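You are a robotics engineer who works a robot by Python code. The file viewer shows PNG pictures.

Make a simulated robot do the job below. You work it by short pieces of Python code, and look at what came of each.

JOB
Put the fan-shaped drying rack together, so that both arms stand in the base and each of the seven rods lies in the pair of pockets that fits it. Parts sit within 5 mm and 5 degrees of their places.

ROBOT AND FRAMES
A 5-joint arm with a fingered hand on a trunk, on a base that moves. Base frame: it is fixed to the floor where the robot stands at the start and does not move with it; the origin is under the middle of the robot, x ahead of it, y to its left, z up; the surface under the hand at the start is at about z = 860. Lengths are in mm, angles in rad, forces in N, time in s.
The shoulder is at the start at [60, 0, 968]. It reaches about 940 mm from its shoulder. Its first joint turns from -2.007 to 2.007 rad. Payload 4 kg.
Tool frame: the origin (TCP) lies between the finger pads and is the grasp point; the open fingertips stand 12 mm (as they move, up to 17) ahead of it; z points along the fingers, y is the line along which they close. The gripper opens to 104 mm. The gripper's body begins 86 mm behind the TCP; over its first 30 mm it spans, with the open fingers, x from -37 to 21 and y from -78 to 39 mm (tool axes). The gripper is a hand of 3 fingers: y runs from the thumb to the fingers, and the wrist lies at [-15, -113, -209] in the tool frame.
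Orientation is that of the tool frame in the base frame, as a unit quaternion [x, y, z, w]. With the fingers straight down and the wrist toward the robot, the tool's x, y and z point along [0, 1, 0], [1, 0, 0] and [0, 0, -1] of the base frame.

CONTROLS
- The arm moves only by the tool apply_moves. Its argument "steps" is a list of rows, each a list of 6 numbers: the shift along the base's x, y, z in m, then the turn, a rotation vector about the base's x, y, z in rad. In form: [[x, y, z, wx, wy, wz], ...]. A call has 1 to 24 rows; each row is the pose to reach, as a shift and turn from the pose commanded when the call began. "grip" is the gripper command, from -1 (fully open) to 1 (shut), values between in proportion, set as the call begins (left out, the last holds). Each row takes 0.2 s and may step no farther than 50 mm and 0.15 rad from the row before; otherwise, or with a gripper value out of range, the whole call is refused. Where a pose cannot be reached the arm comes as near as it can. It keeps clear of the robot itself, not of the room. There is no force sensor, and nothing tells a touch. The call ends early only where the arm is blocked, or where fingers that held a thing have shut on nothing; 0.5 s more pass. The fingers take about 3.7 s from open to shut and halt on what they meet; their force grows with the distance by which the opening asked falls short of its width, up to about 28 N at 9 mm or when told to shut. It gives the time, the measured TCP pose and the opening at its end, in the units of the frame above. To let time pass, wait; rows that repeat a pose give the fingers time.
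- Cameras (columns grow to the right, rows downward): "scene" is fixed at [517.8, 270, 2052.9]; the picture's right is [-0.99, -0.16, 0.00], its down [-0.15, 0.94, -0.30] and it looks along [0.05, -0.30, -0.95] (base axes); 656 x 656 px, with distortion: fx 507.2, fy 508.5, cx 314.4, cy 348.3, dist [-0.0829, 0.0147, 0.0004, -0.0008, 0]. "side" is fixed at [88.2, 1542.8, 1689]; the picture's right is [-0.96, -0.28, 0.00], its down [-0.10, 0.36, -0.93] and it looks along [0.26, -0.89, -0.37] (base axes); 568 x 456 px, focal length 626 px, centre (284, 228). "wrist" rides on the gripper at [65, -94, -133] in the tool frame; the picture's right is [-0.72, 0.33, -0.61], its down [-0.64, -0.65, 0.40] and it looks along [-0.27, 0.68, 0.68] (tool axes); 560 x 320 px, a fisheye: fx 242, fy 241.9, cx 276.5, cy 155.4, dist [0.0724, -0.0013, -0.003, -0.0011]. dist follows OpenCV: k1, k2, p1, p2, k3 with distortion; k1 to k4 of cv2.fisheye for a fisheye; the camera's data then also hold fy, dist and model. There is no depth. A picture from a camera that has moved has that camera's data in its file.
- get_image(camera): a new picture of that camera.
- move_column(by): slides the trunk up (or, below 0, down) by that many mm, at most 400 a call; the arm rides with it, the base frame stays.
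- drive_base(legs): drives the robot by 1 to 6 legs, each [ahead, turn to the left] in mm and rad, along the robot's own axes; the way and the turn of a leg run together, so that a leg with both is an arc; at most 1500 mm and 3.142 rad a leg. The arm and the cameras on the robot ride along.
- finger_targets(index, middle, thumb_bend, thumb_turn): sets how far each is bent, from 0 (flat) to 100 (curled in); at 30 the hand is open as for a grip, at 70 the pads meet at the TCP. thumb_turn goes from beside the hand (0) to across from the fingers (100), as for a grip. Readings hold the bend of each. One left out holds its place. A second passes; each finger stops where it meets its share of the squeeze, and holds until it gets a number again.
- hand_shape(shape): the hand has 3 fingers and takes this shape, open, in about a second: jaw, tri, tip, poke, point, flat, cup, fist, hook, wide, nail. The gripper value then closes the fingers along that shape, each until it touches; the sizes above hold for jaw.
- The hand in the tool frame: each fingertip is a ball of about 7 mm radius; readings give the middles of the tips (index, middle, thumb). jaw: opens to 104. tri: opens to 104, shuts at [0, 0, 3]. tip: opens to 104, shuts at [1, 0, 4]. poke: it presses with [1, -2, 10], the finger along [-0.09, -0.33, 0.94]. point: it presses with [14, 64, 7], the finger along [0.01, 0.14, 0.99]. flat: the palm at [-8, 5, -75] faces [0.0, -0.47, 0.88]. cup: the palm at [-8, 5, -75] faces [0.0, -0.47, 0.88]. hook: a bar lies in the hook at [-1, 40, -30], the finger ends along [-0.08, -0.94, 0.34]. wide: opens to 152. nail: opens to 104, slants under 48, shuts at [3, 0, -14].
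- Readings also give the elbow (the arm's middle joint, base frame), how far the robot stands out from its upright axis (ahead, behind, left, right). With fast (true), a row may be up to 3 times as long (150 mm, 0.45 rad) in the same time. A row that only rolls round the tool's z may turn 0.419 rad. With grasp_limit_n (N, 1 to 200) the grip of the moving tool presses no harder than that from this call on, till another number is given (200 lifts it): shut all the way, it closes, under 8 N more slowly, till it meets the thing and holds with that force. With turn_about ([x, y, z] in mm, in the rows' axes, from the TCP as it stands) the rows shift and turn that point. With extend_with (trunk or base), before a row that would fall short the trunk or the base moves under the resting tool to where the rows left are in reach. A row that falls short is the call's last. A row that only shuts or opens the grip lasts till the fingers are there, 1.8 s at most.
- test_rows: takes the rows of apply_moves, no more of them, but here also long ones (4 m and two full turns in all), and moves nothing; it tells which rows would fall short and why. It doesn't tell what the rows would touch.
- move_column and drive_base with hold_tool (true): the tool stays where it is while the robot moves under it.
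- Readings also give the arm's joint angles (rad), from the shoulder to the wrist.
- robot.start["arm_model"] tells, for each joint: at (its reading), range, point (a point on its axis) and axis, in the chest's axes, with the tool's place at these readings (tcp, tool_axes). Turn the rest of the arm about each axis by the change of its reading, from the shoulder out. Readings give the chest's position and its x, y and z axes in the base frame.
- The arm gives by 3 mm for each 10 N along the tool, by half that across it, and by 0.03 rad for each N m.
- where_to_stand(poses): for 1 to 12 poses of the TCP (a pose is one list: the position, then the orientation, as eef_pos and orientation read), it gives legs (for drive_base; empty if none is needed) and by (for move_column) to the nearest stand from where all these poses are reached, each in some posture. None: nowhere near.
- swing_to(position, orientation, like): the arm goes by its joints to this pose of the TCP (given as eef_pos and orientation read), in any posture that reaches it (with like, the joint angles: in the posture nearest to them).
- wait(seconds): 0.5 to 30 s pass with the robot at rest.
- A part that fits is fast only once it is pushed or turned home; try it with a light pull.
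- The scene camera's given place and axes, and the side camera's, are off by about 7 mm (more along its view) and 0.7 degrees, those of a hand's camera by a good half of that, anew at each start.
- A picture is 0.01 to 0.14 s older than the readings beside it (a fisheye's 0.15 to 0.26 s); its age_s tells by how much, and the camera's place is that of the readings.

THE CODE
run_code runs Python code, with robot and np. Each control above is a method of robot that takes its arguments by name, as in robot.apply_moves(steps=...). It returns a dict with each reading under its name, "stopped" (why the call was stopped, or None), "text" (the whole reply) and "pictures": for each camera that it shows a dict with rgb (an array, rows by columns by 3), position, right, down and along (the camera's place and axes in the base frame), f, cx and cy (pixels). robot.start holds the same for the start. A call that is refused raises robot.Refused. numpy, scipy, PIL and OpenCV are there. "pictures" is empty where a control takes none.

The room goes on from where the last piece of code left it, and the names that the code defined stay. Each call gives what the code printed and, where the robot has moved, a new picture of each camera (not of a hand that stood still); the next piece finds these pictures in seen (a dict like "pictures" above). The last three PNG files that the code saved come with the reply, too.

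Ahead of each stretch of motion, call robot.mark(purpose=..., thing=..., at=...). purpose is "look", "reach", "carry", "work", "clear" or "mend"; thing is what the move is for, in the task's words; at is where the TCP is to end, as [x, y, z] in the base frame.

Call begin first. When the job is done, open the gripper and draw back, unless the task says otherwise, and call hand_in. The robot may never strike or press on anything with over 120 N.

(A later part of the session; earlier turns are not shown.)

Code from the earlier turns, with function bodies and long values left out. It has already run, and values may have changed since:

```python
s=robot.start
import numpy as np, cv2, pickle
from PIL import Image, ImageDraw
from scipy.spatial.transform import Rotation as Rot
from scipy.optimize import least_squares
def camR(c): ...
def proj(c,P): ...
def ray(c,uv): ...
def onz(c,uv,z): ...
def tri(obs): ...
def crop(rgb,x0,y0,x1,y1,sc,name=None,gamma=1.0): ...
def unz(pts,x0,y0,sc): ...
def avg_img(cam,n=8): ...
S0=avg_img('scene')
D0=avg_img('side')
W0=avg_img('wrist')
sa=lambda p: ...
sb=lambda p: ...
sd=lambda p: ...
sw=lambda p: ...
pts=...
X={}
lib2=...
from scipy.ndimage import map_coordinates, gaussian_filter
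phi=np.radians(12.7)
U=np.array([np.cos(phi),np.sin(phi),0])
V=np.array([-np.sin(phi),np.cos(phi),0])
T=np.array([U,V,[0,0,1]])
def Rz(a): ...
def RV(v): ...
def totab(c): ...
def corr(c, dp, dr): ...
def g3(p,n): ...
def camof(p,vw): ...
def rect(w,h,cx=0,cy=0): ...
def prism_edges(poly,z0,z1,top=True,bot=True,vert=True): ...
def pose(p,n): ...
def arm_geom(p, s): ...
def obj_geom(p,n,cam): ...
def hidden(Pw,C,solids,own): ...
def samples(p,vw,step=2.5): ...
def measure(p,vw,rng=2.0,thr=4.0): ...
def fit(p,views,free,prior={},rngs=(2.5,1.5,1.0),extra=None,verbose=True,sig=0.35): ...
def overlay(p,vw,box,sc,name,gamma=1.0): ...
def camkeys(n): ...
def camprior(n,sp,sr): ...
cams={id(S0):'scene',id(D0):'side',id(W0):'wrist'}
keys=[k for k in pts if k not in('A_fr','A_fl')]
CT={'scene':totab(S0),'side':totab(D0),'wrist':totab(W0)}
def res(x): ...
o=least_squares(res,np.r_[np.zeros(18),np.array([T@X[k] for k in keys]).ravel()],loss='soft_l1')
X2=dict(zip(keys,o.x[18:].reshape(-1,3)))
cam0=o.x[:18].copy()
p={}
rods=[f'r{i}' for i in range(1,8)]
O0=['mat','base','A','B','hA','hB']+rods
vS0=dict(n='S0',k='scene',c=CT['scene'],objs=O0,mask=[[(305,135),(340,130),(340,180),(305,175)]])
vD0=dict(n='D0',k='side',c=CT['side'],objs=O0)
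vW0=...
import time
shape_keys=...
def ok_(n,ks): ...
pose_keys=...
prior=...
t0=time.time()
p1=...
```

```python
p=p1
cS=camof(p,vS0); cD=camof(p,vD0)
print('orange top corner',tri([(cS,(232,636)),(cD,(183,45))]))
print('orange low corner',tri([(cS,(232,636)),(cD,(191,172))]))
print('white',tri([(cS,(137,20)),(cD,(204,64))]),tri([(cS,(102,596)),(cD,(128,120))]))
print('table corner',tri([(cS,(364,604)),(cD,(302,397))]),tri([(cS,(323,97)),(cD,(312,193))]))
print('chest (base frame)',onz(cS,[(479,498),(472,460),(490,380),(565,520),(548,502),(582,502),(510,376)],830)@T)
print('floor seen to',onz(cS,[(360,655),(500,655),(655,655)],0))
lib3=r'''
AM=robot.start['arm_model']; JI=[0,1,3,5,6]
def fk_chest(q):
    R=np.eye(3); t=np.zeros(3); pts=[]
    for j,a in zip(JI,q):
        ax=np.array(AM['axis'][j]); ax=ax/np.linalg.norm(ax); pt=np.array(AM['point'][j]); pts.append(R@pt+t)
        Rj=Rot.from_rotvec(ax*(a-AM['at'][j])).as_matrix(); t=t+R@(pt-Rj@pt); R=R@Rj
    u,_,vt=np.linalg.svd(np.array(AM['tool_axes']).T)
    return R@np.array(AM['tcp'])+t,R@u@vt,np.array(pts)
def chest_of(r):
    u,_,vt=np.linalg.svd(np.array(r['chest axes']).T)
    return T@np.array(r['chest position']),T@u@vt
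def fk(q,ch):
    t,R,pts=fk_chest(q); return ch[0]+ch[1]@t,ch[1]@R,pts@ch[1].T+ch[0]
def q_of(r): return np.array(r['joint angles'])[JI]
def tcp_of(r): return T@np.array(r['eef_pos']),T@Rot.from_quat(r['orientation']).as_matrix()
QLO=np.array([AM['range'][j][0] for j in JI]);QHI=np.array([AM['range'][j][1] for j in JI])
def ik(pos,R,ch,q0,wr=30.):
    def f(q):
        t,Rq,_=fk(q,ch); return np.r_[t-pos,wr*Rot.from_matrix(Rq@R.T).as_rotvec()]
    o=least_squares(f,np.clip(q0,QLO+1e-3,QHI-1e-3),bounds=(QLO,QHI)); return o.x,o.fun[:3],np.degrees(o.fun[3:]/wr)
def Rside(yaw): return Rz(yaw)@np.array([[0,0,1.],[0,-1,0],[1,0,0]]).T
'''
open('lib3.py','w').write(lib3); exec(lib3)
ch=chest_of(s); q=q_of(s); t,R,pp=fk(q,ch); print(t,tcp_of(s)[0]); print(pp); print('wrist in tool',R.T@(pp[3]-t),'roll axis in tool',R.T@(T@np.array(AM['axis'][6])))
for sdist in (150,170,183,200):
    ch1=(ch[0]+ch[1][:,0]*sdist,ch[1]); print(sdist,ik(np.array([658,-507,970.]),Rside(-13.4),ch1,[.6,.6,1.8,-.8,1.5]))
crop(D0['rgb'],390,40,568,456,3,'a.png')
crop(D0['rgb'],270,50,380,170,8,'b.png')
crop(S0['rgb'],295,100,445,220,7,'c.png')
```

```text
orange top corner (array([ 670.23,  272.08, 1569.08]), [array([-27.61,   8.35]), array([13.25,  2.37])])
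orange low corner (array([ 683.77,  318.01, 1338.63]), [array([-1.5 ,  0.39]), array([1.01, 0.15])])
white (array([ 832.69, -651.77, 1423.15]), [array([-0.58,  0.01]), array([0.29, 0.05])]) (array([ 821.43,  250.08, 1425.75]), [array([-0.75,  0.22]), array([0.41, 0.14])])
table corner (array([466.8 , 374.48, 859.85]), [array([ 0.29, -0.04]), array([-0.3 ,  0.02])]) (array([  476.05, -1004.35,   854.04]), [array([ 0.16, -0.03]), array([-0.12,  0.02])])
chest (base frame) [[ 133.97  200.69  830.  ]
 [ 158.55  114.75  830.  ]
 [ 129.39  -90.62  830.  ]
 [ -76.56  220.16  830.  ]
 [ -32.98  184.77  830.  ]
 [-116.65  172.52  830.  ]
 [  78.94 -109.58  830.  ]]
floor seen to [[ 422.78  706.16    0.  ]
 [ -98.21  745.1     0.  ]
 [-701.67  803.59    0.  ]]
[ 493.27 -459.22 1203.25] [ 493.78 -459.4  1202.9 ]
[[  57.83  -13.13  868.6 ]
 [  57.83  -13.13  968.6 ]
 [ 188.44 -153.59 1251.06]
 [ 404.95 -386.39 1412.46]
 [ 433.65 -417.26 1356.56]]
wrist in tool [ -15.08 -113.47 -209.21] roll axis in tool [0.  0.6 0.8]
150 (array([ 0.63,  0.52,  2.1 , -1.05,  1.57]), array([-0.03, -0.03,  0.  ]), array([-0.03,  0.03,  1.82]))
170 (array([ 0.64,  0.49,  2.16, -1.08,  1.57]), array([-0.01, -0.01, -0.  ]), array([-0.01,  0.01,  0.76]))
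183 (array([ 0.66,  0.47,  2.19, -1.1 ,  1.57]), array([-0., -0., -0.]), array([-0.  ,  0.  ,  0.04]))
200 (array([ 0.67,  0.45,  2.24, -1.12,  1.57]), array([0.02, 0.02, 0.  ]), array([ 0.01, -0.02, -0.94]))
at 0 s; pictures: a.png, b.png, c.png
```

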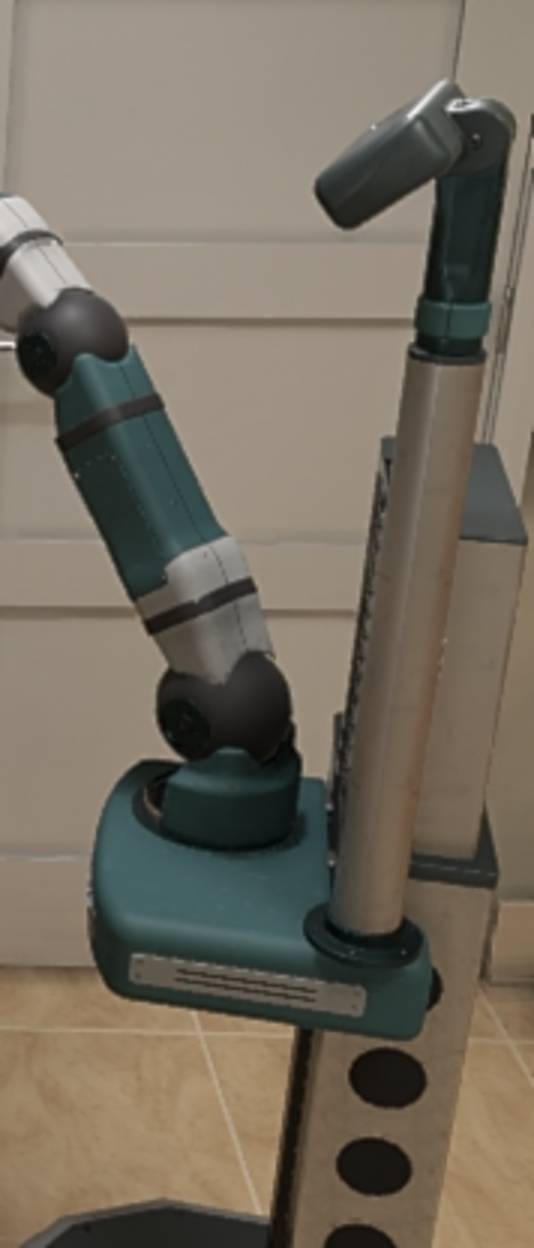

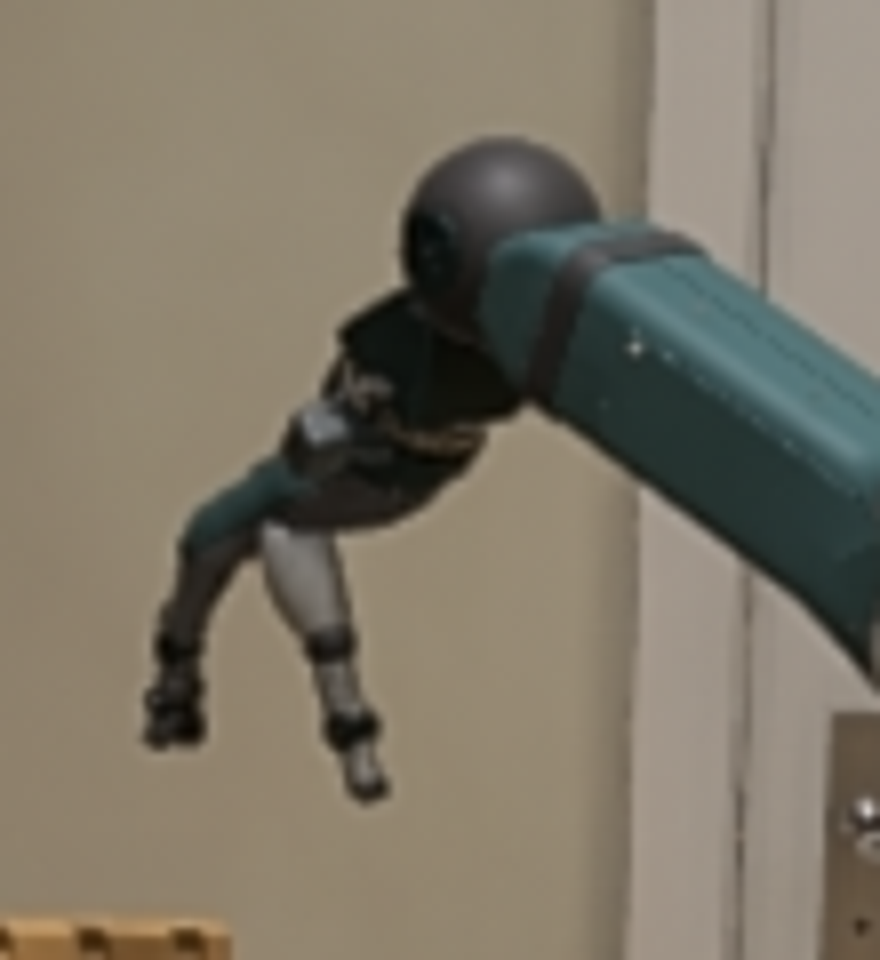

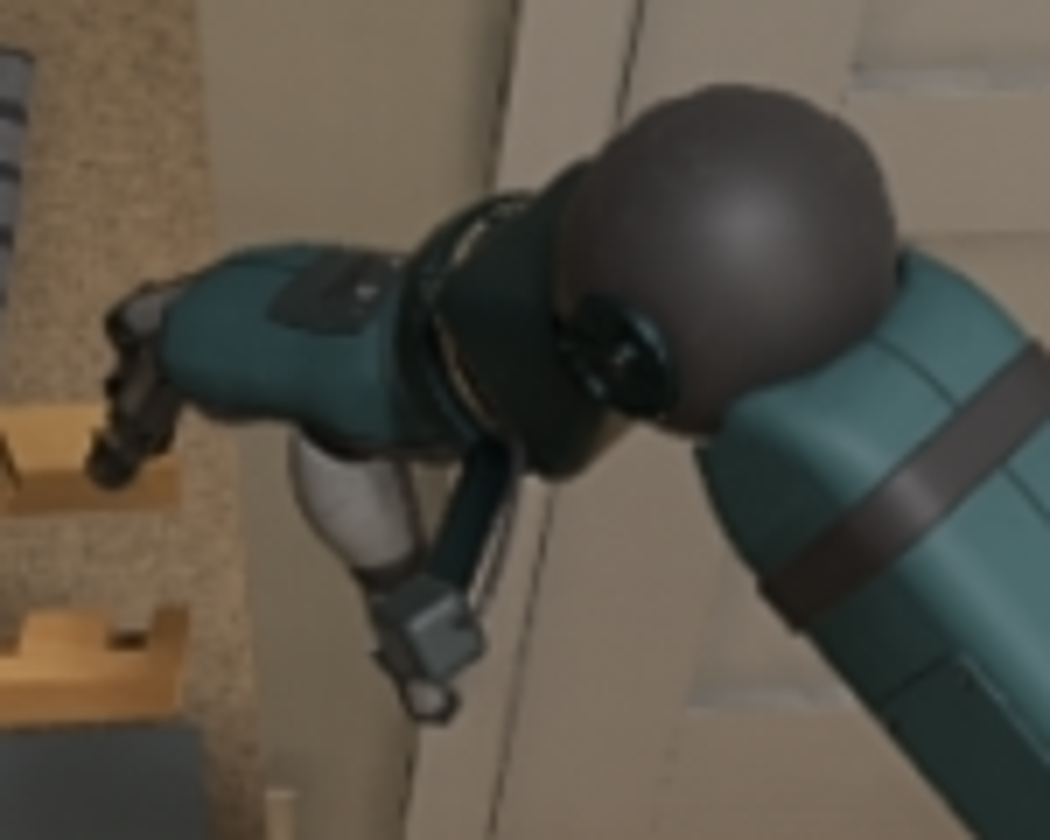

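```python
lib4=r'''
ST={'r':robot.start}
def upd(r):
    ST['r']=r; t,R=tcp_of(r); ch=chest_of(r)
    print('t',r['time'],'stop',r['stopped'],'tcp',t,'w',r['width'],'bend',r['bend'],'tips',r['fingertips'],'q',q_of(r).tolist(),'chest',ch[0],round(np.degrees(np.arctan2(ch[1][1,0],ch[1][0,0])),2))
    ex=[l for l in r['text'].split('\n') if l.split(':')[0] not in robot.start]
    if ex: print(ex)
    return r
def gw(w): return float(np.clip(1-2*w/104.,-1,1))
def hand_sph(w):
    h=w/2+7
    return np.array([[-15,-113,-209,38],[-15,-80,-165,42],[-15,-60,-138,42],[-12,-35,-110,32],[-8,-5,-88,30],[-5,25,-70,28],[0,32+h*.25,-45,22],[0,22+h*.6,-18,18],[6,h,4,8],[-11,h,4,8],[0,-35,-85,20],[0,-22-h*.4,-55,14],[0,-12-h*.72,-25,12],[0,-h,3,8],[65,-94,-133,22]],float)
def dist_solids(Pw,solids):
    out=[]
    for n,R,t,po,z0,z1 in solids:
        a=(Pw-t)@R; pc=po.astype(np.float32)
        d2=np.array([-cv2.pointPolygonTest(pc,(float(x),float(y)),True) for x,y in a[:,:2]]); dz=np.maximum(z0-a[:,2],a[:,2]-z1)
        out.append(np.where((d2<0)&(dz<0),np.maximum(d2,dz),np.hypot(d2.clip(0),dz.clip(0))))
    return np.array(out)
def clearance(poses,objs,w):
    sol=[s for n in objs for s in obj_geom(p,n,dict(position=np.array([0,0,3000.])))[1]]
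    I=np.eye(3); Z=np.zeros(3)
    sol+=[('table',I,Z,rect(570,1380,752,-315),800,861),('white',I,Z,rect(300,920,970,-200),1380,1430),('orange',I,Z,rect(400,900,880,765),1290,1700)]
    hs=hand_sph(w); best={}
    for k,(t,R) in enumerate(poses):
        D=dist_solids(hs[:,:3]@R.T+t,sol)-hs[:,3]
        for s_,d in zip(sol,D):
            if d.min()<best.get(s_[0],(60,))[0]: best[s_[0]]=(round(float(d.min()),1),k,int(d.argmin()))
    return best
def timed(poses,vmax=44,wmax=0.135,acc=0.34,end=0.34):
    # dense list of (t,R) -> rows on a smooth speed profile
    c=[0]
    for (a,Ra),(b,Rb) in zip(poses[:-1],poses[1:]):
        c.append(c[-1]+max(np.linalg.norm(b-a)/vmax,Rot.from_matrix(Rb@Ra.T).magnitude()/wmax,1e-9))
    c=np.array(c); n=1
    while True:
        k=np.arange(1,n+1); v=np.minimum(1,np.minimum(k*acc,(n+1-k)*end))
        if v.sum()>=c[-1]: break
        n+=1
    sv=np.cumsum(v)/v.sum()*c[-1]; out=[]
    for x in np.interp(sv,c,np.arange(len(c))):
        i=min(int(x),len(c)-2); f=x-i; (a,Ra),(b,Rb)=poses[i],poses[i+1]
        out.append((a+(b-a)*f,Rot.from_rotvec(f*Rot.from_matrix(Rb@Ra.T).as_rotvec()).as_matrix()@Ra))
    return out
def rows_of(p0,ps): return [[float(x) for x in np.r_[T.T@(t-p0[0])/1000,T.T@Rot.from_matrix(R@p0[1].T).as_rotvec()]] for t,R in ps]
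def now():
    r=ST['r']; ch=chest_of(r); t,R=tcp_of(r); q=ik(t,R,ch,q_of(r))[0]; return q,ch
def jpath(qs,ch,n=60):
    from scipy.interpolate import BPoly
    b=BPoly(np.array(qs)[:,None,:],[0,1]); return [fk(b(x),ch)[:2] for x in np.linspace(0,1,n)]
def bez(pts,n=40):
    from scipy.interpolate import BPoly
    return BPoly(np.array(pts,float)[:,None,:],[0,1])(np.linspace(0,1,n))
def cpath(ts,Rs,q,ch):
    out=[]
    for t,R in zip(ts,Rs):
        q,e,_=ik(t,R,ch,q,wr=10.); assert np.linalg.norm(e)<1,(t,e,q); out.append(fk(q,ch)[:2])
    return out,q
def slerp(Ra,Rb,fs):
    w=Rot.from_matrix(Rb@Ra.T).as_rotvec(); return [Rot.from_rotvec(f*w).as_matrix()@Ra for f in fs]
def go(dense,tk={},**kw):
    ps=timed(dense,**tk); p0=dense[0]
    while ps:
        n=len(ps) if len(ps)<=24 else (len(ps)+1)//2 if len(ps)<=48 else 24
        r=upd(robot.apply_moves(steps=rows_of(p0,ps[:n]),**kw)); p0=ps[n-1]; ps=ps[n:]
        if r['stopped']: break
    return r
def mark(pur,thing,t): robot.mark(purpose=pur,thing=thing,at=[round(float(x),1) for x in T.T@np.asarray(t,float)])
'''
open('lib4.py','w').write(lib4); exec(lib4)
q,ch=now()
gA=np.array([658.2,-507.1,970.]); RA=Rside(-13.4)
t1=gA-RA[:,2]*(183+75)
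q1,e,er=ik(t1,RA,ch,[.6,.6,1.8,-.8,1.5]); print(t1,q1,e,er)
qm=(q+q1)/2+np.array([0,-.25,0.1,0,0])
path=jpath([q,qm,q1],ch); ps=timed(path); print(len(ps)); print(np.array([x[0] for x in ps])); print(clearance(path,O0,104))
print(robot.test_rows(steps=rows_of(path[0],ps))['text'])
print(clearance([(path[-1][0]+ch[1][:,0]*d,path[-1][1]) for d in np.linspace(0,183,10)],O0,52), clearance([(gA,RA)],O0,52))
```

```text
[ 407.22 -447.31  970.  ] [ 0.73  0.37  2.4  -1.2   1.57] [0.1  0.07 0.  ] [ 0.07 -0.1  -4.39]
16
[[ 497.78 -464.66 1199.95]
 [ 505.23 -474.86 1193.47]
 [ 514.68 -488.89 1182.42]
 [ 522.11 -501.49 1169.62]
 [ 527.25 -512.33 1155.1 ]
 [ 529.82 -521.04 1138.96]
 [ 529.56 -527.26 1121.34]
 [ 526.25 -530.6  1102.45]
 [ 519.64 -530.66 1082.56]
 [ 509.61 -527.13 1062.06]
 [ 496.07 -519.7  1041.41]
 [ 478.98 -508.1  1021.18]
 [ 458.44 -492.23 1002.06]
 [ 434.63 -472.06  984.8 ]
 [ 416.73 -455.96  974.58]
 [ 407.33 -447.24  970.  ]]
{'A': (11.8, 30, 13), 'B': (-9.1, 35, 8)}
every row is in reach
fingertips at the last pose, as now bent (base frame): [[494.0, -404.0, 976.0], [495.0, -406.0, 959.0], [503.0, -288.0, 970.0]]
{'table': (51.9, 9, 2), 'mat': (47.5, 9, 2), 'r7': (33.8, 9, 2), 'A': (51.9, 9, 13)} {'mat': (44.4, 0, 1), 'A': (14.7, 0, 7), 'B': (21.3, 0, 7), 'hA': (55.8, 0, 5), 'r6': (22.9, 0, 2), 'r7': (17.8, 0, 1), 'table': (52.0, 0, 1)}
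at 0 s; pictures: scene, wrist, side
```

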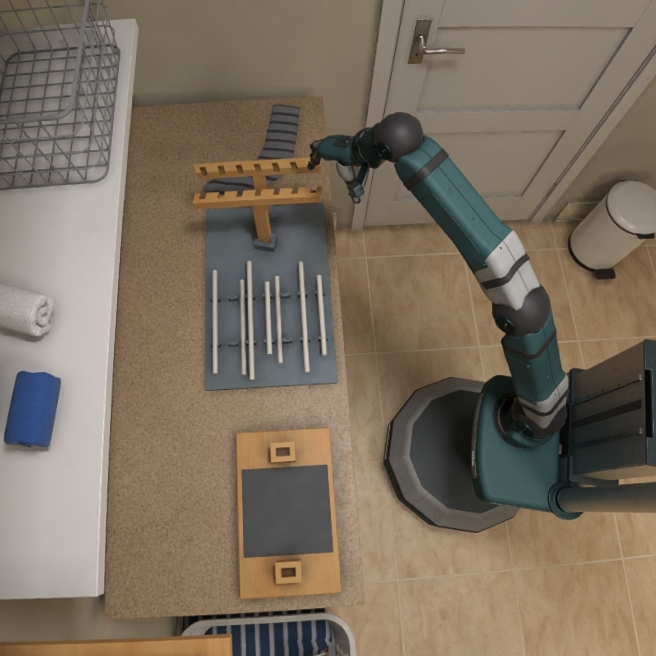

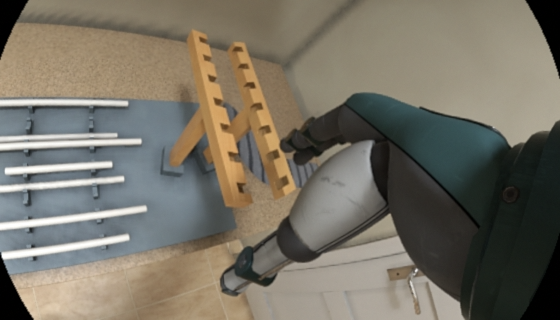

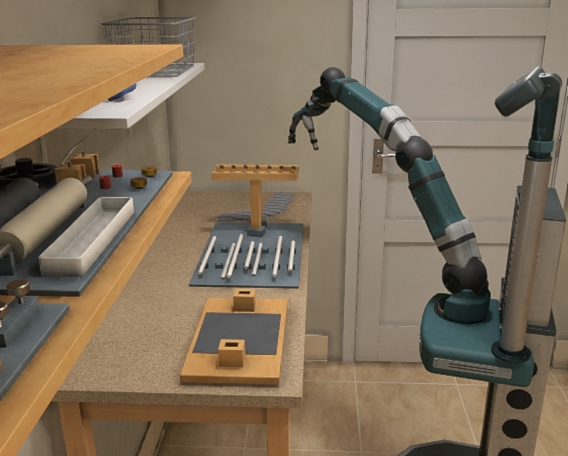

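```python
gA[2]=975; t1=gA-RA[:,2]*(183+70)
q1,e,er=ik(t1,RA,ch,q1)
jp=jpath([q,q1],ch,40); t0_=jp[0][0]
path,qe=cpath(bez([t0_,[425,-450,1120],t1],40),[x[1] for x in jp],q,ch)
cl=clearance(path,O0,104); print(cl,len(timed(path)),qe)
assert all(v[0]>30 for v in cl.values())
mark('reach','first arm of the rack',gA)
r=go(path,grip=gw(52))
```

```text
{} 16 [ 0.73  0.36  2.39 -1.18  1.57]
t 3.6 stop None tcp [ 412.57 -448.17  975.4 ] w 51.6 bend [50.0, 50.0, 51.0, 100.0] tips [[5.9, 32.7, 3.4], [-10.6, 33.2, 3.6], [-0.2, -34.5, 3.2]] q [0.728, 0.356, 2.389, -1.173, 1.571] chest [ -0.63  -0.06 968.5 ] -12.7
["joints allow a turn about the tool's z of: [0.175, -0.175]"]
at 4 s; pictures: scene, wrist, side
```

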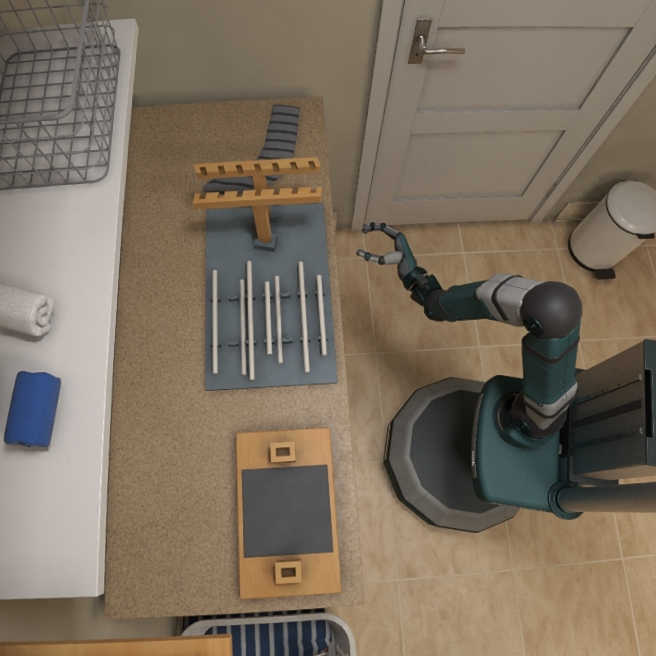

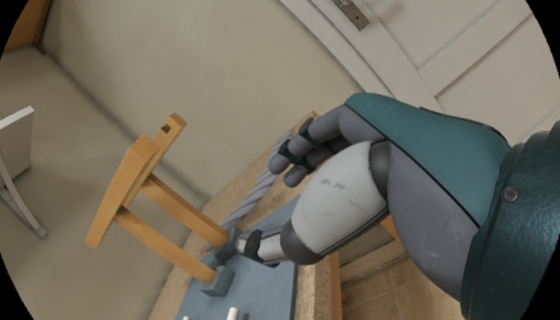

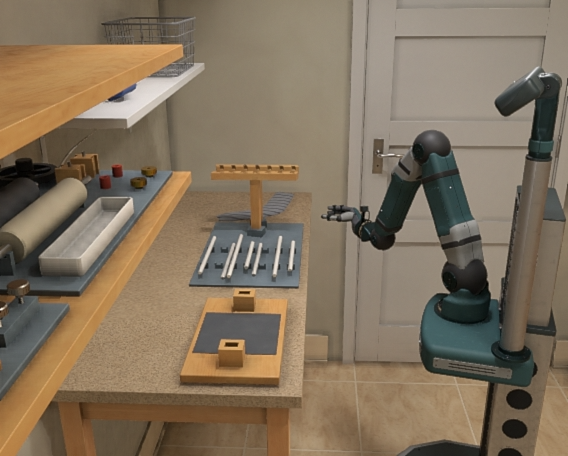

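```python
VW={'S0':vS0,'D0':vD0,'W0':vW0}
HM52=[[(265,160),(280,138),(305,118),(342,100),(355,88),(430,100),(520,140),(560,125),(560,320),(455,320),(405,250),(388,222),(350,250),(310,268),(275,270),(240,260),(232,240),(250,226),(280,225),(295,195),(281,183),(268,175)]]
def snap(n,cam,objs,mask=None,k=4):
    v=dict(n=n,k=cam,c=totab(avg_img(cam,k)),objs=list(objs),r={a:b for a,b in ST['r'].items() if a!='pictures'})
    if mask: v['mask']=mask
    if cam!='wrist':
        r=ST['r']; t,R=tcp_of(r); hs=hand_sph(r['width']); C=list(hs[:,:3]@R.T+t); rad=list(hs[:,3]+2)
        for a,b in [(6,7),(7,8),(7,9),(10,11),(11,12),(12,13),(14,2)]:
            for f in (.25,.5,.75): C.append(C[a]*(1-f)+C[b]*f); rad.append(rad[a]*(1-f)+rad[b]*f)
        pp=fk(q_of(r),chest_of(r))[2]
        for a,b in [(1,2),(2,3)]:
            for f in np.linspace(0,1,12): C.append(pp[a]*(1-f)+pp[b]*f); rad.append(62)
        cm=camof(p,v); bm=np.zeros(v['c']['rgb'].shape[:2],np.uint8)
        for c_,r_ in zip(C,rad):
            uv=proj(cm,c_)[0]; cv2.circle(bm,(int(round(uv[0])),int(round(uv[1]))),int(r_*cm['f']/((c_-cm['position'])@cm['along']))+2,1,-1)
        v['bm']=bm>0
    VW[n]=v; return v
snap('W1','wrist',O0,HM52); snap('S1','scene',O0); snap('D1','side',O0)
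overlay(p,VW['W1'],(70,100,320,320),4,'a.png')
def wprior(names): 
    d={}
    for n in names: d.update(camprior(n,.4,.08))
    return d
def wkeys(names): return sum([camkeys(n) for n in names],[])
CK=camkeys('scene')+camkeys('side')+camkeys('wrist')
p1=fit(p,[VW[n] for n in('S1','D1','W0','W1')],CK+wkeys(['W0','W1'])+shape_keys+pose_keys,{**prior,**wprior(['W0','W1'])},rngs=(3,2,1.5,1,1))
overlay(p1,VW['W1'],(70,100,320,320),4,'b.png');
def tipsdraw(pp,vw,box,sc,name):
    im=overlay(pp,vw,box,sc,None); dr=ImageDraw.Draw(im); cm=camof(pp,vw); t,R=tcp_of(vw['r'])
    for f in vw['r']['fingertips']:
        c_=t+R@np.array(f); x,y=(proj(cm,c_)[0]-box[:2]+.5)*sc-.5; rr=7*cm['f']/np.linalg.norm(c_-cm['position'])*sc
        dr.ellipse([x-rr,y-rr,x+rr,y+rr],outline=(255,255,0))
    im.save(name)
tipsdraw(p1,VW['S1'],(345,210,425,290),10,'c.png')
```

```text
[(1234, 0.1), (811, 0.14), (880, 0.1), (423, 0.08)]
scene_px=-0.66(1.73), scene_py=2.33(2.54), scene_pz=-8.55(3.81), scene_rx=-0.55(0.07), scene_ry=-0.02(0.07), scene_rz=-0.67(0.09), side_px=4.12(2.88), side_py=0.75(1.70), side_pz=7.46(6.75), side_rx=0.12(0.04), side_ry=-0.29(0.08), side_rz=0.44(0.08), wrist_px=0.44(1.48), wrist_py=3.86(0.59), wrist_pz=1.54(3.16), wrist_rx=0.12(0.08), wrist_ry=-0.33(0.08), wrist_rz=0.01(0.09), W0_px=-0.01(0.39), W0_py=0.03(0.40), W0_pz=-0.13(0.36), W0_rx=0.03(0.07), W0_ry=-0.14(0.07), W0_rz=0.20(0.06), W1_px=0.02(0.39), W1_py=0.04(0.40), W1_pz=0.14(0.36), W1_rx=-0.03(0.07), W1_ry=0.11(0.07), W1_rz=-0.20(0.06), mw=319.33(1.25), ml=503.12(1.98), bw=215.34(0.85), bl=354.72(1.39), dw=195.23(0.78), dl=189.57(0.76), su=53.38(0.31), sv=41.93(0.27), sd=124.54(0.49), sh=44.82(0.28), hu=30.25(0.52), hv=18.13(0.36), H=224.93(1.65), hb=23.62(0.14), slope=0.24(0.01), Lb=137.52(0.58), vo=12.87(0.21),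 vi=-13.13(0.20), pw=12.75(0.16), pb=2.62(0.23), bs=0.26(0.07), pd=12.40(0.35), pitch=39.88(0.17), pu=30.19(0.24), pv=17.80(0.25), ou=53.29(0.57), ov=41.62(0.41), oh=24.21(0.25), rr=5.34(0.03), L1=266.61(1.18), L2=246.00(1.14), L3=307.13(1.32), L4=187.33(0.87), L5=226.61(1.06), L6=286.31(1.21), L7=207.02(1.01), mat_x=653.63(1.17), mat_y=-370.80(3.12), mat_z=870.57(2.16), mat_yaw=0.52(0.10), base_x=625.14(1.36), base_y=165.07(2.88), base_z=886.62(2.13), base_yaw=0.62(0.09), A_x=656.45(1.13), A_y=-506.37(3.35), A_yaw=-12.92(0.41), A_tx=-0.27(0.11), A_ty=-0.25(0.08), B_x=657.28(1.18), B_y=-585.91(3.56), B_yaw=14.35(0.39), B_tx=-0.16(0.12), B_ty=-0.24(0.09), hA_x=655.57(1.20), hA_y=-505.48(3.36), hA_yaw=-13.80(0.42), hB_x=656.46(1.26), hB_y=-585.46(3.57), hB_yaw=13.63(1.20), r1_x=784.83(1.55), r1_y=-290.67(3.00), r1_z=890.74(2.14), r1_yaw=0.65(0.11), r2_x=717.53(1.34), r2_y=-277.49(2.98), r2_z=877.21(2.18), r2_yaw=0.58(0.12), r3_x=697.40(1.28), r3_y=-291.46(2.99), r3_z=890.04(2.13), r3_yaw=0.63(0.10), r4_x=653.26(1.15), r4_y=-291.70(2.99), r4_z=890.80(2.13), r4_yaw=0.56(0.12), r5_x=628.91(1.10), r5_y=-292.55(2.99), r5_z=876.69(2.18), r5_yaw=0.52(0.11), r6_x=565.67(0.95), r6_y=-292.51(2.98), r6_z=890.73(2.11), r6_yaw=0.59(0.10), r7_x=521.75(0.89), r7_y=-293.15(3.00), r7_z=890.51(2.17), r7_yaw=0.57(0.11)
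at 4 s; pictures: a.png, b.png, c.png
```

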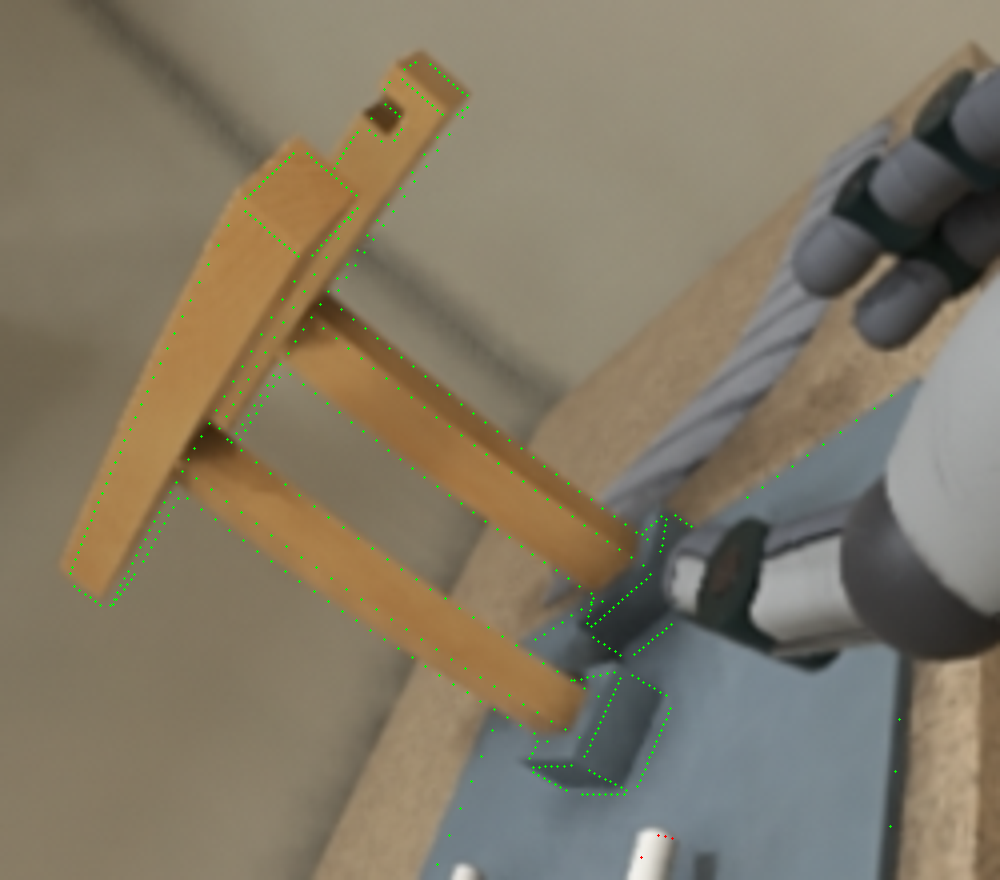

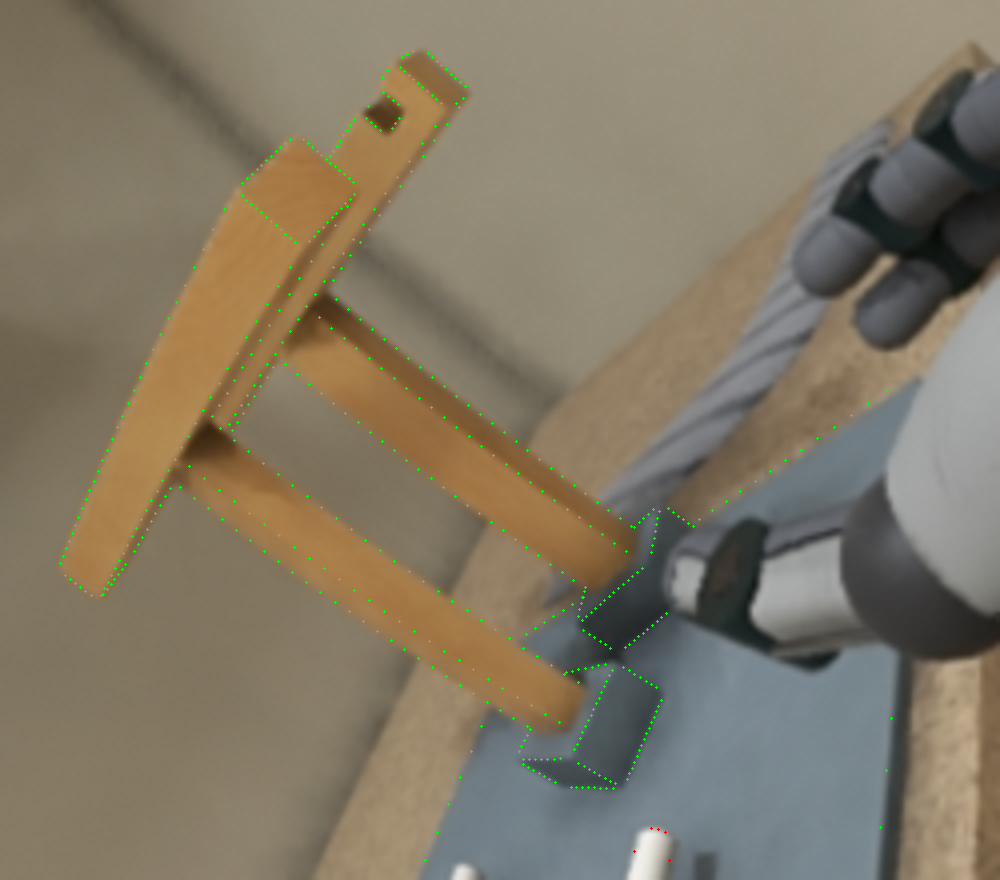

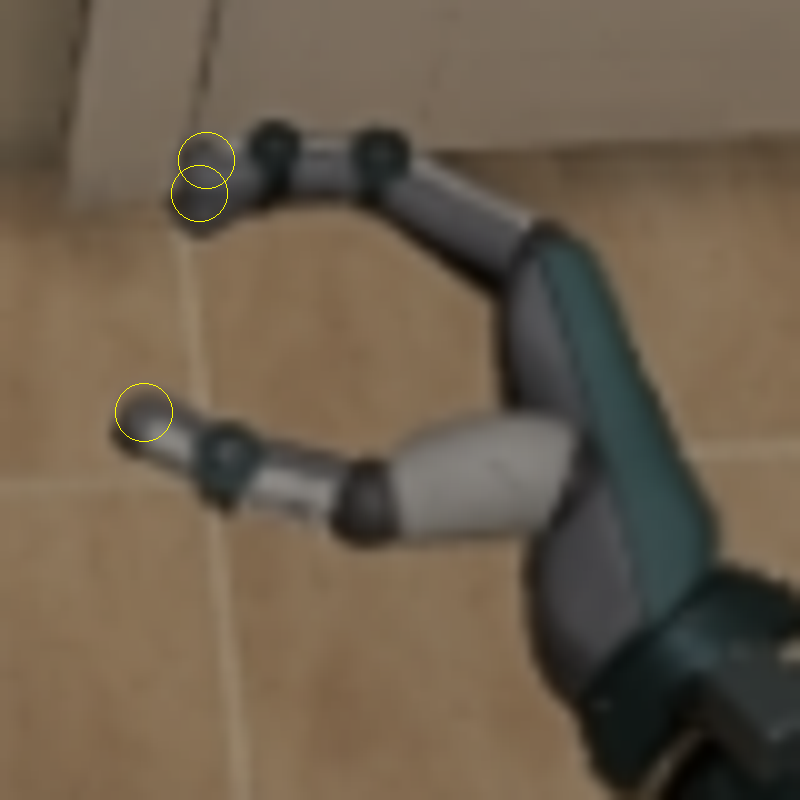

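```python
p=p1
tipsdraw(p,VW['W1'],(220,130,330,280),8,'a.png')
tipsdraw(p,VW['W0'],(205,115,335,310),6,'b.png') if 'r' in VW['W0'] else None
for n in('W0','S0','D0'): VW[n]['r']={a:b for a,b in robot.start.items() if a!='pictures'}
tipsdraw(p,VW['W0'],(205,115,335,310),6,'b.png')
tipsdraw(p,VW['D0'],(275,105,335,160),14,'c.png')
```

```text
at 4 s; pictures: a.png, b.png, c.png
```

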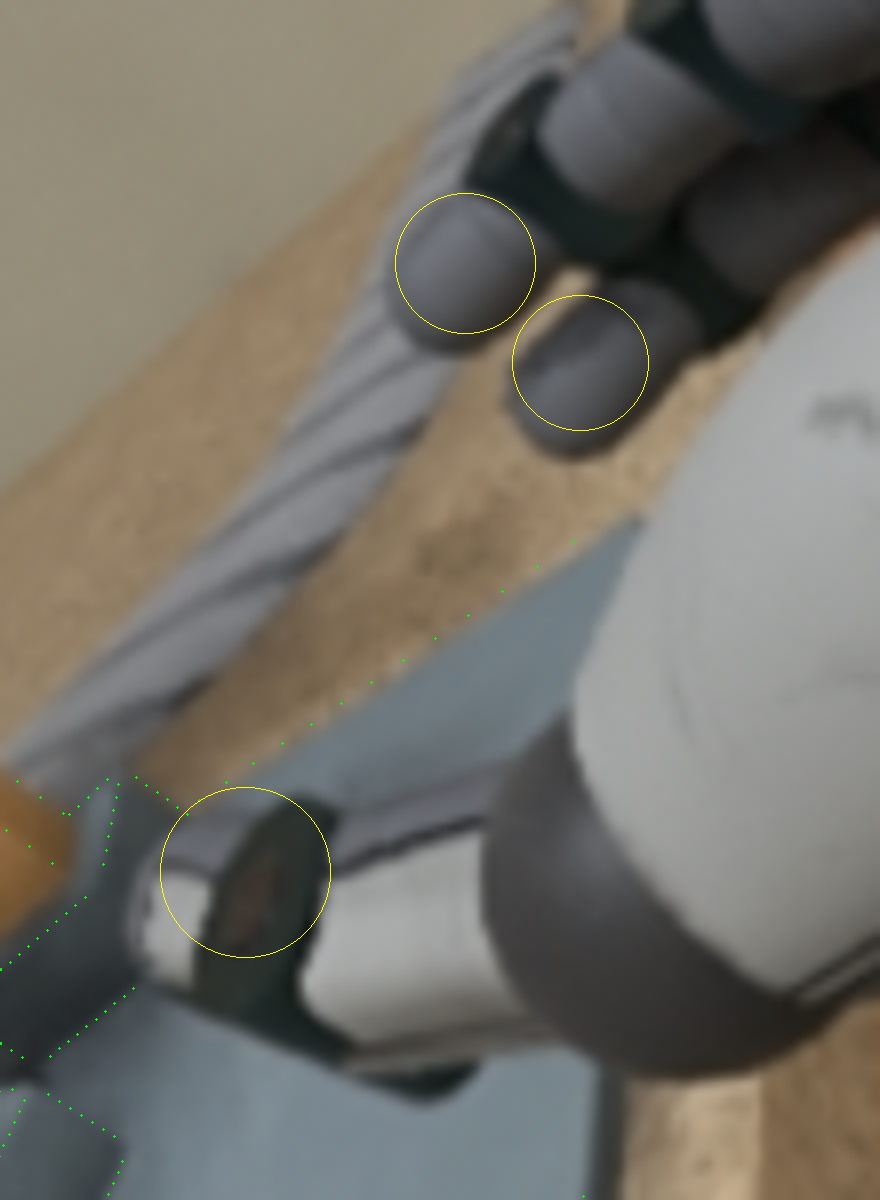

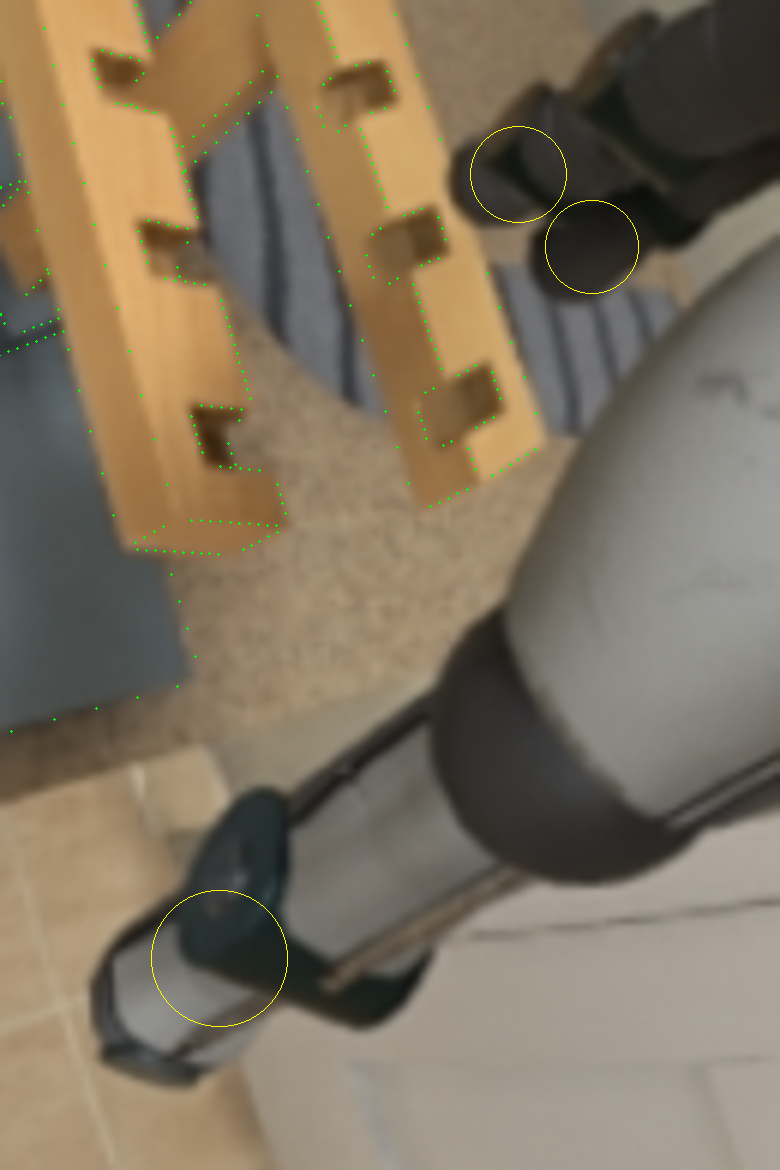

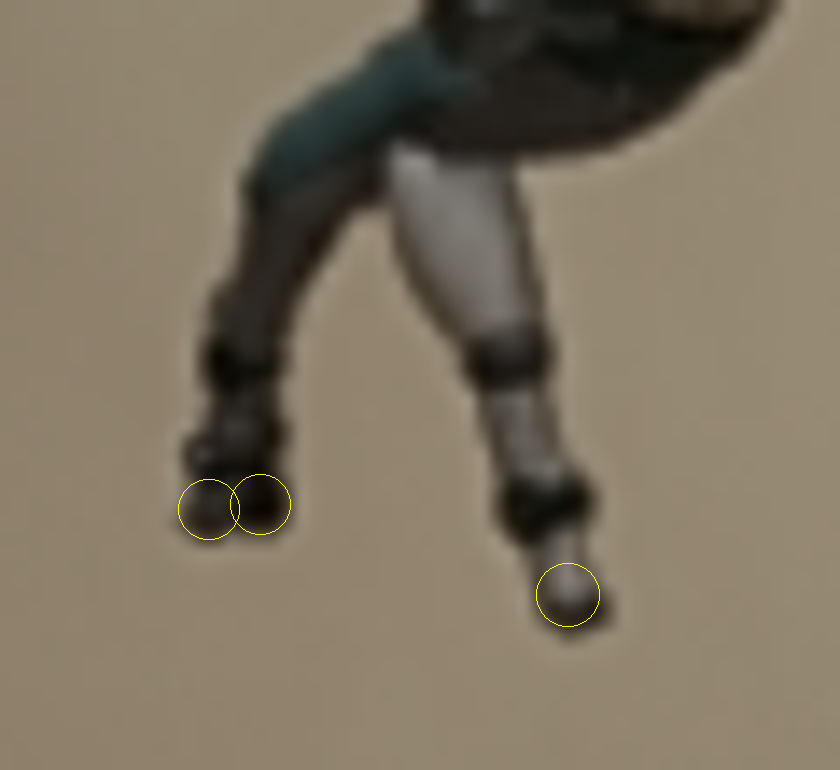

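```python
mark('reach','first arm of the rack',gA)
r=upd(robot.drive_base(legs=[[182,0]]))
print(r['text'])
snap('W2','wrist',O0,HM52); snap('S2','scene',O0); snap('D2','side',O0)
WN=['W0','W1','W2']
p1=fit(p,[VW[n] for n in['S1','D1']+WN],CK+wkeys(WN)+shape_keys+pose_keys,{**prior,**wprior(WN)},rngs=(3,2,1.5,1,1))
tipsdraw(p1,VW['W2'],(0,0,360,320),3,'a.png')
tipsdraw(p1,VW['S2'],(235,170,365,280),8,'b.png')
```

```text
t 5.2 stop None tcp [ 587.84 -488.69  975.9 ] w 51.6 bend [50.0, 50.0, 51.0, 100.0] tips [[5.9, 32.7, 3.4], [-10.6, 33.2, 3.6], [-0.2, -34.5, 3.2]] q [0.728, 0.354, 2.391, -1.171, 1.571] chest [175.27 -40.11 968.3 ] -12.7
time: 5.2
eef_pos: [680.9, -347.5, 975.9]
orientation: [0.707, -0.03, 0.706, 0.028]
width: 51.6
shape: jaw
bend: [50.0, 50.0, 51.0, 100.0]
fingertips: [[5.9, 32.7, 3.4], [-10.6, 33.2, 3.6], [-0.2, -34.5, 3.2]]
joint angles: [0.728, 0.354, 0.0, 2.391, 0.0, -1.171, 1.571]
elbow: [354.8, -100.7, 1272.1]
trunk travel left (down, up): [-481.0, 509.0]
robot x, y, heading: [180.6, -0.9, 0.001]
stands out: [517.0, 286.0, 326.0, 410.0]
chest position: [179.8, -0.6, 968.3]
chest axes: [[1.0, 0.0, 0.0007], [0.0, 1.0, 0.0], [-0.0007, 0.0, 1.0]]
[(1236, 0.11), (816, 0.14), (881, 0.1), (420, 0.09), (340, 0.07)]
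scene_px=0.09(1.63), scene_py=2.50(2.49), scene_pz=-3.68(2.92), scene_rx=-0.61(0.07), scene_ry=-0.01(0.07), scene_rz=-0.56(0.08), side_px=1.90(2.59), side_py=-1.53(1.60), side_pz=17.55(4.96), side_rx=0.09(0.04), side_ry=-0.20(0.07), side_rz=0.51(0.07), wrist_px=-1.47(1.19), wrist_py=4.71(0.45), wrist_pz=-0.82(3.10), wrist_rx=0.08(0.06), wrist_ry=-0.43(0.07), wrist_rz=0.21(0.08), W0_px=-0.04(0.39), W0_py=0.05(0.40), W0_pz=-0.19(0.34), W0_rx=0.05(0.07), W0_ry=-0.11(0.06), W0_rz=0.12(0.06), W1_px=-0.36(0.34), W1_py=-0.26(0.34), W1_pz=-0.41(0.31), W1_rx=-0.02(0.06), W1_ry=0.17(0.06), W1_rz=-0.32(0.06), W2_px=0.37(0.33), W2_py=0.30(0.34), W2_pz=0.59(0.33), W2_rx=-0.02(0.06), W2_ry=-0.09(0.06), W2_rz=0.21(0.05), mw=316.99(0.79), ml=499.02(1.26), bw=213.80(0.56), bl=352.21(0.90), dw=193.82(0.51), dl=188.18(0.50), su=53.00(0.27), sv=41.61(0.24), sd=123.62(0.32), sh=44.60(0.24), hu=30.01(0.51), hv=17.97(0.36), H=226.84(1.55), hb=23.37(0.09), slope=0.25(0.01), Lb=136.45(0.38), vo=12.81(0.16), vi=-13.08(0.16), pw=12.64(0.15), pb=2.61(0.19), bs=0.26(0.07), pd=12.27(0.38), pitch=39.56(0.11), pu=29.77(0.15), pv=17.68(0.18), ou=53.10(0.36), ov=41.26(0.36), oh=24.00(0.17), rr=5.30(0.03), L1=264.45(0.87), L2=244.02(0.86), L3=304.68(0.94), L4=185.93(0.66), L5=224.82(0.81), L6=284.25(0.86), L7=205.43(0.79), mat_x=651.89(0.91), mat_y=-366.82(2.89), mat_z=874.47(1.79), mat_yaw=0.40(0.09), base_x=624.58(1.16), base_y=164.92(2.82), base_z=890.46(1.80), base_yaw=0.51(0.08), A_x=654.31(0.87), A_y=-501.15(2.98), A_yaw=-13.22(0.30), A_tx=-0.10(0.09), A_ty=-0.26(0.06), B_x=654.88(0.90), B_y=-579.79(3.06), B_yaw=14.36(0.30), B_tx=0.05(0.09), B_ty=-0.20(0.07), hA_x=653.62(0.91), hA_y=-500.47(2.98), hA_yaw=-13.78(0.25), hB_x=654.48(0.97), hB_y=-579.73(3.08), hB_yaw=13.67(1.17), r1_x=782.22(1.09), r1_y=-287.60(2.85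), r1_z=894.61(1.80), r1_yaw=0.53(0.10), r2_x=715.48(1.00), r2_y=-274.43(2.84), r2_z=881.09(1.83), r2_yaw=0.46(0.11), r3_x=695.45(0.96), r3_y=-288.26(2.85), r3_z=893.81(1.80), r3_yaw=0.52(0.09), r4_x=651.65(0.91), r4_y=-288.42(2.84), r4_z=894.51(1.80), r4_yaw=0.45(0.11), r5_x=627.50(0.89), r5_y=-289.24(2.85), r5_z=880.46(1.84), r5_yaw=0.42(0.10), r6_x=564.71(0.83), r6_y=-289.18(2.84), r6_z=894.42(1.79), r6_yaw=0.51(0.09), r7_x=521.12(0.81), r7_y=-289.71(2.85), r7_z=894.05(1.86), r7_yaw=0.48(0.10)
at 5 s; pictures: scene, wrist, side, a.png, b.png
```

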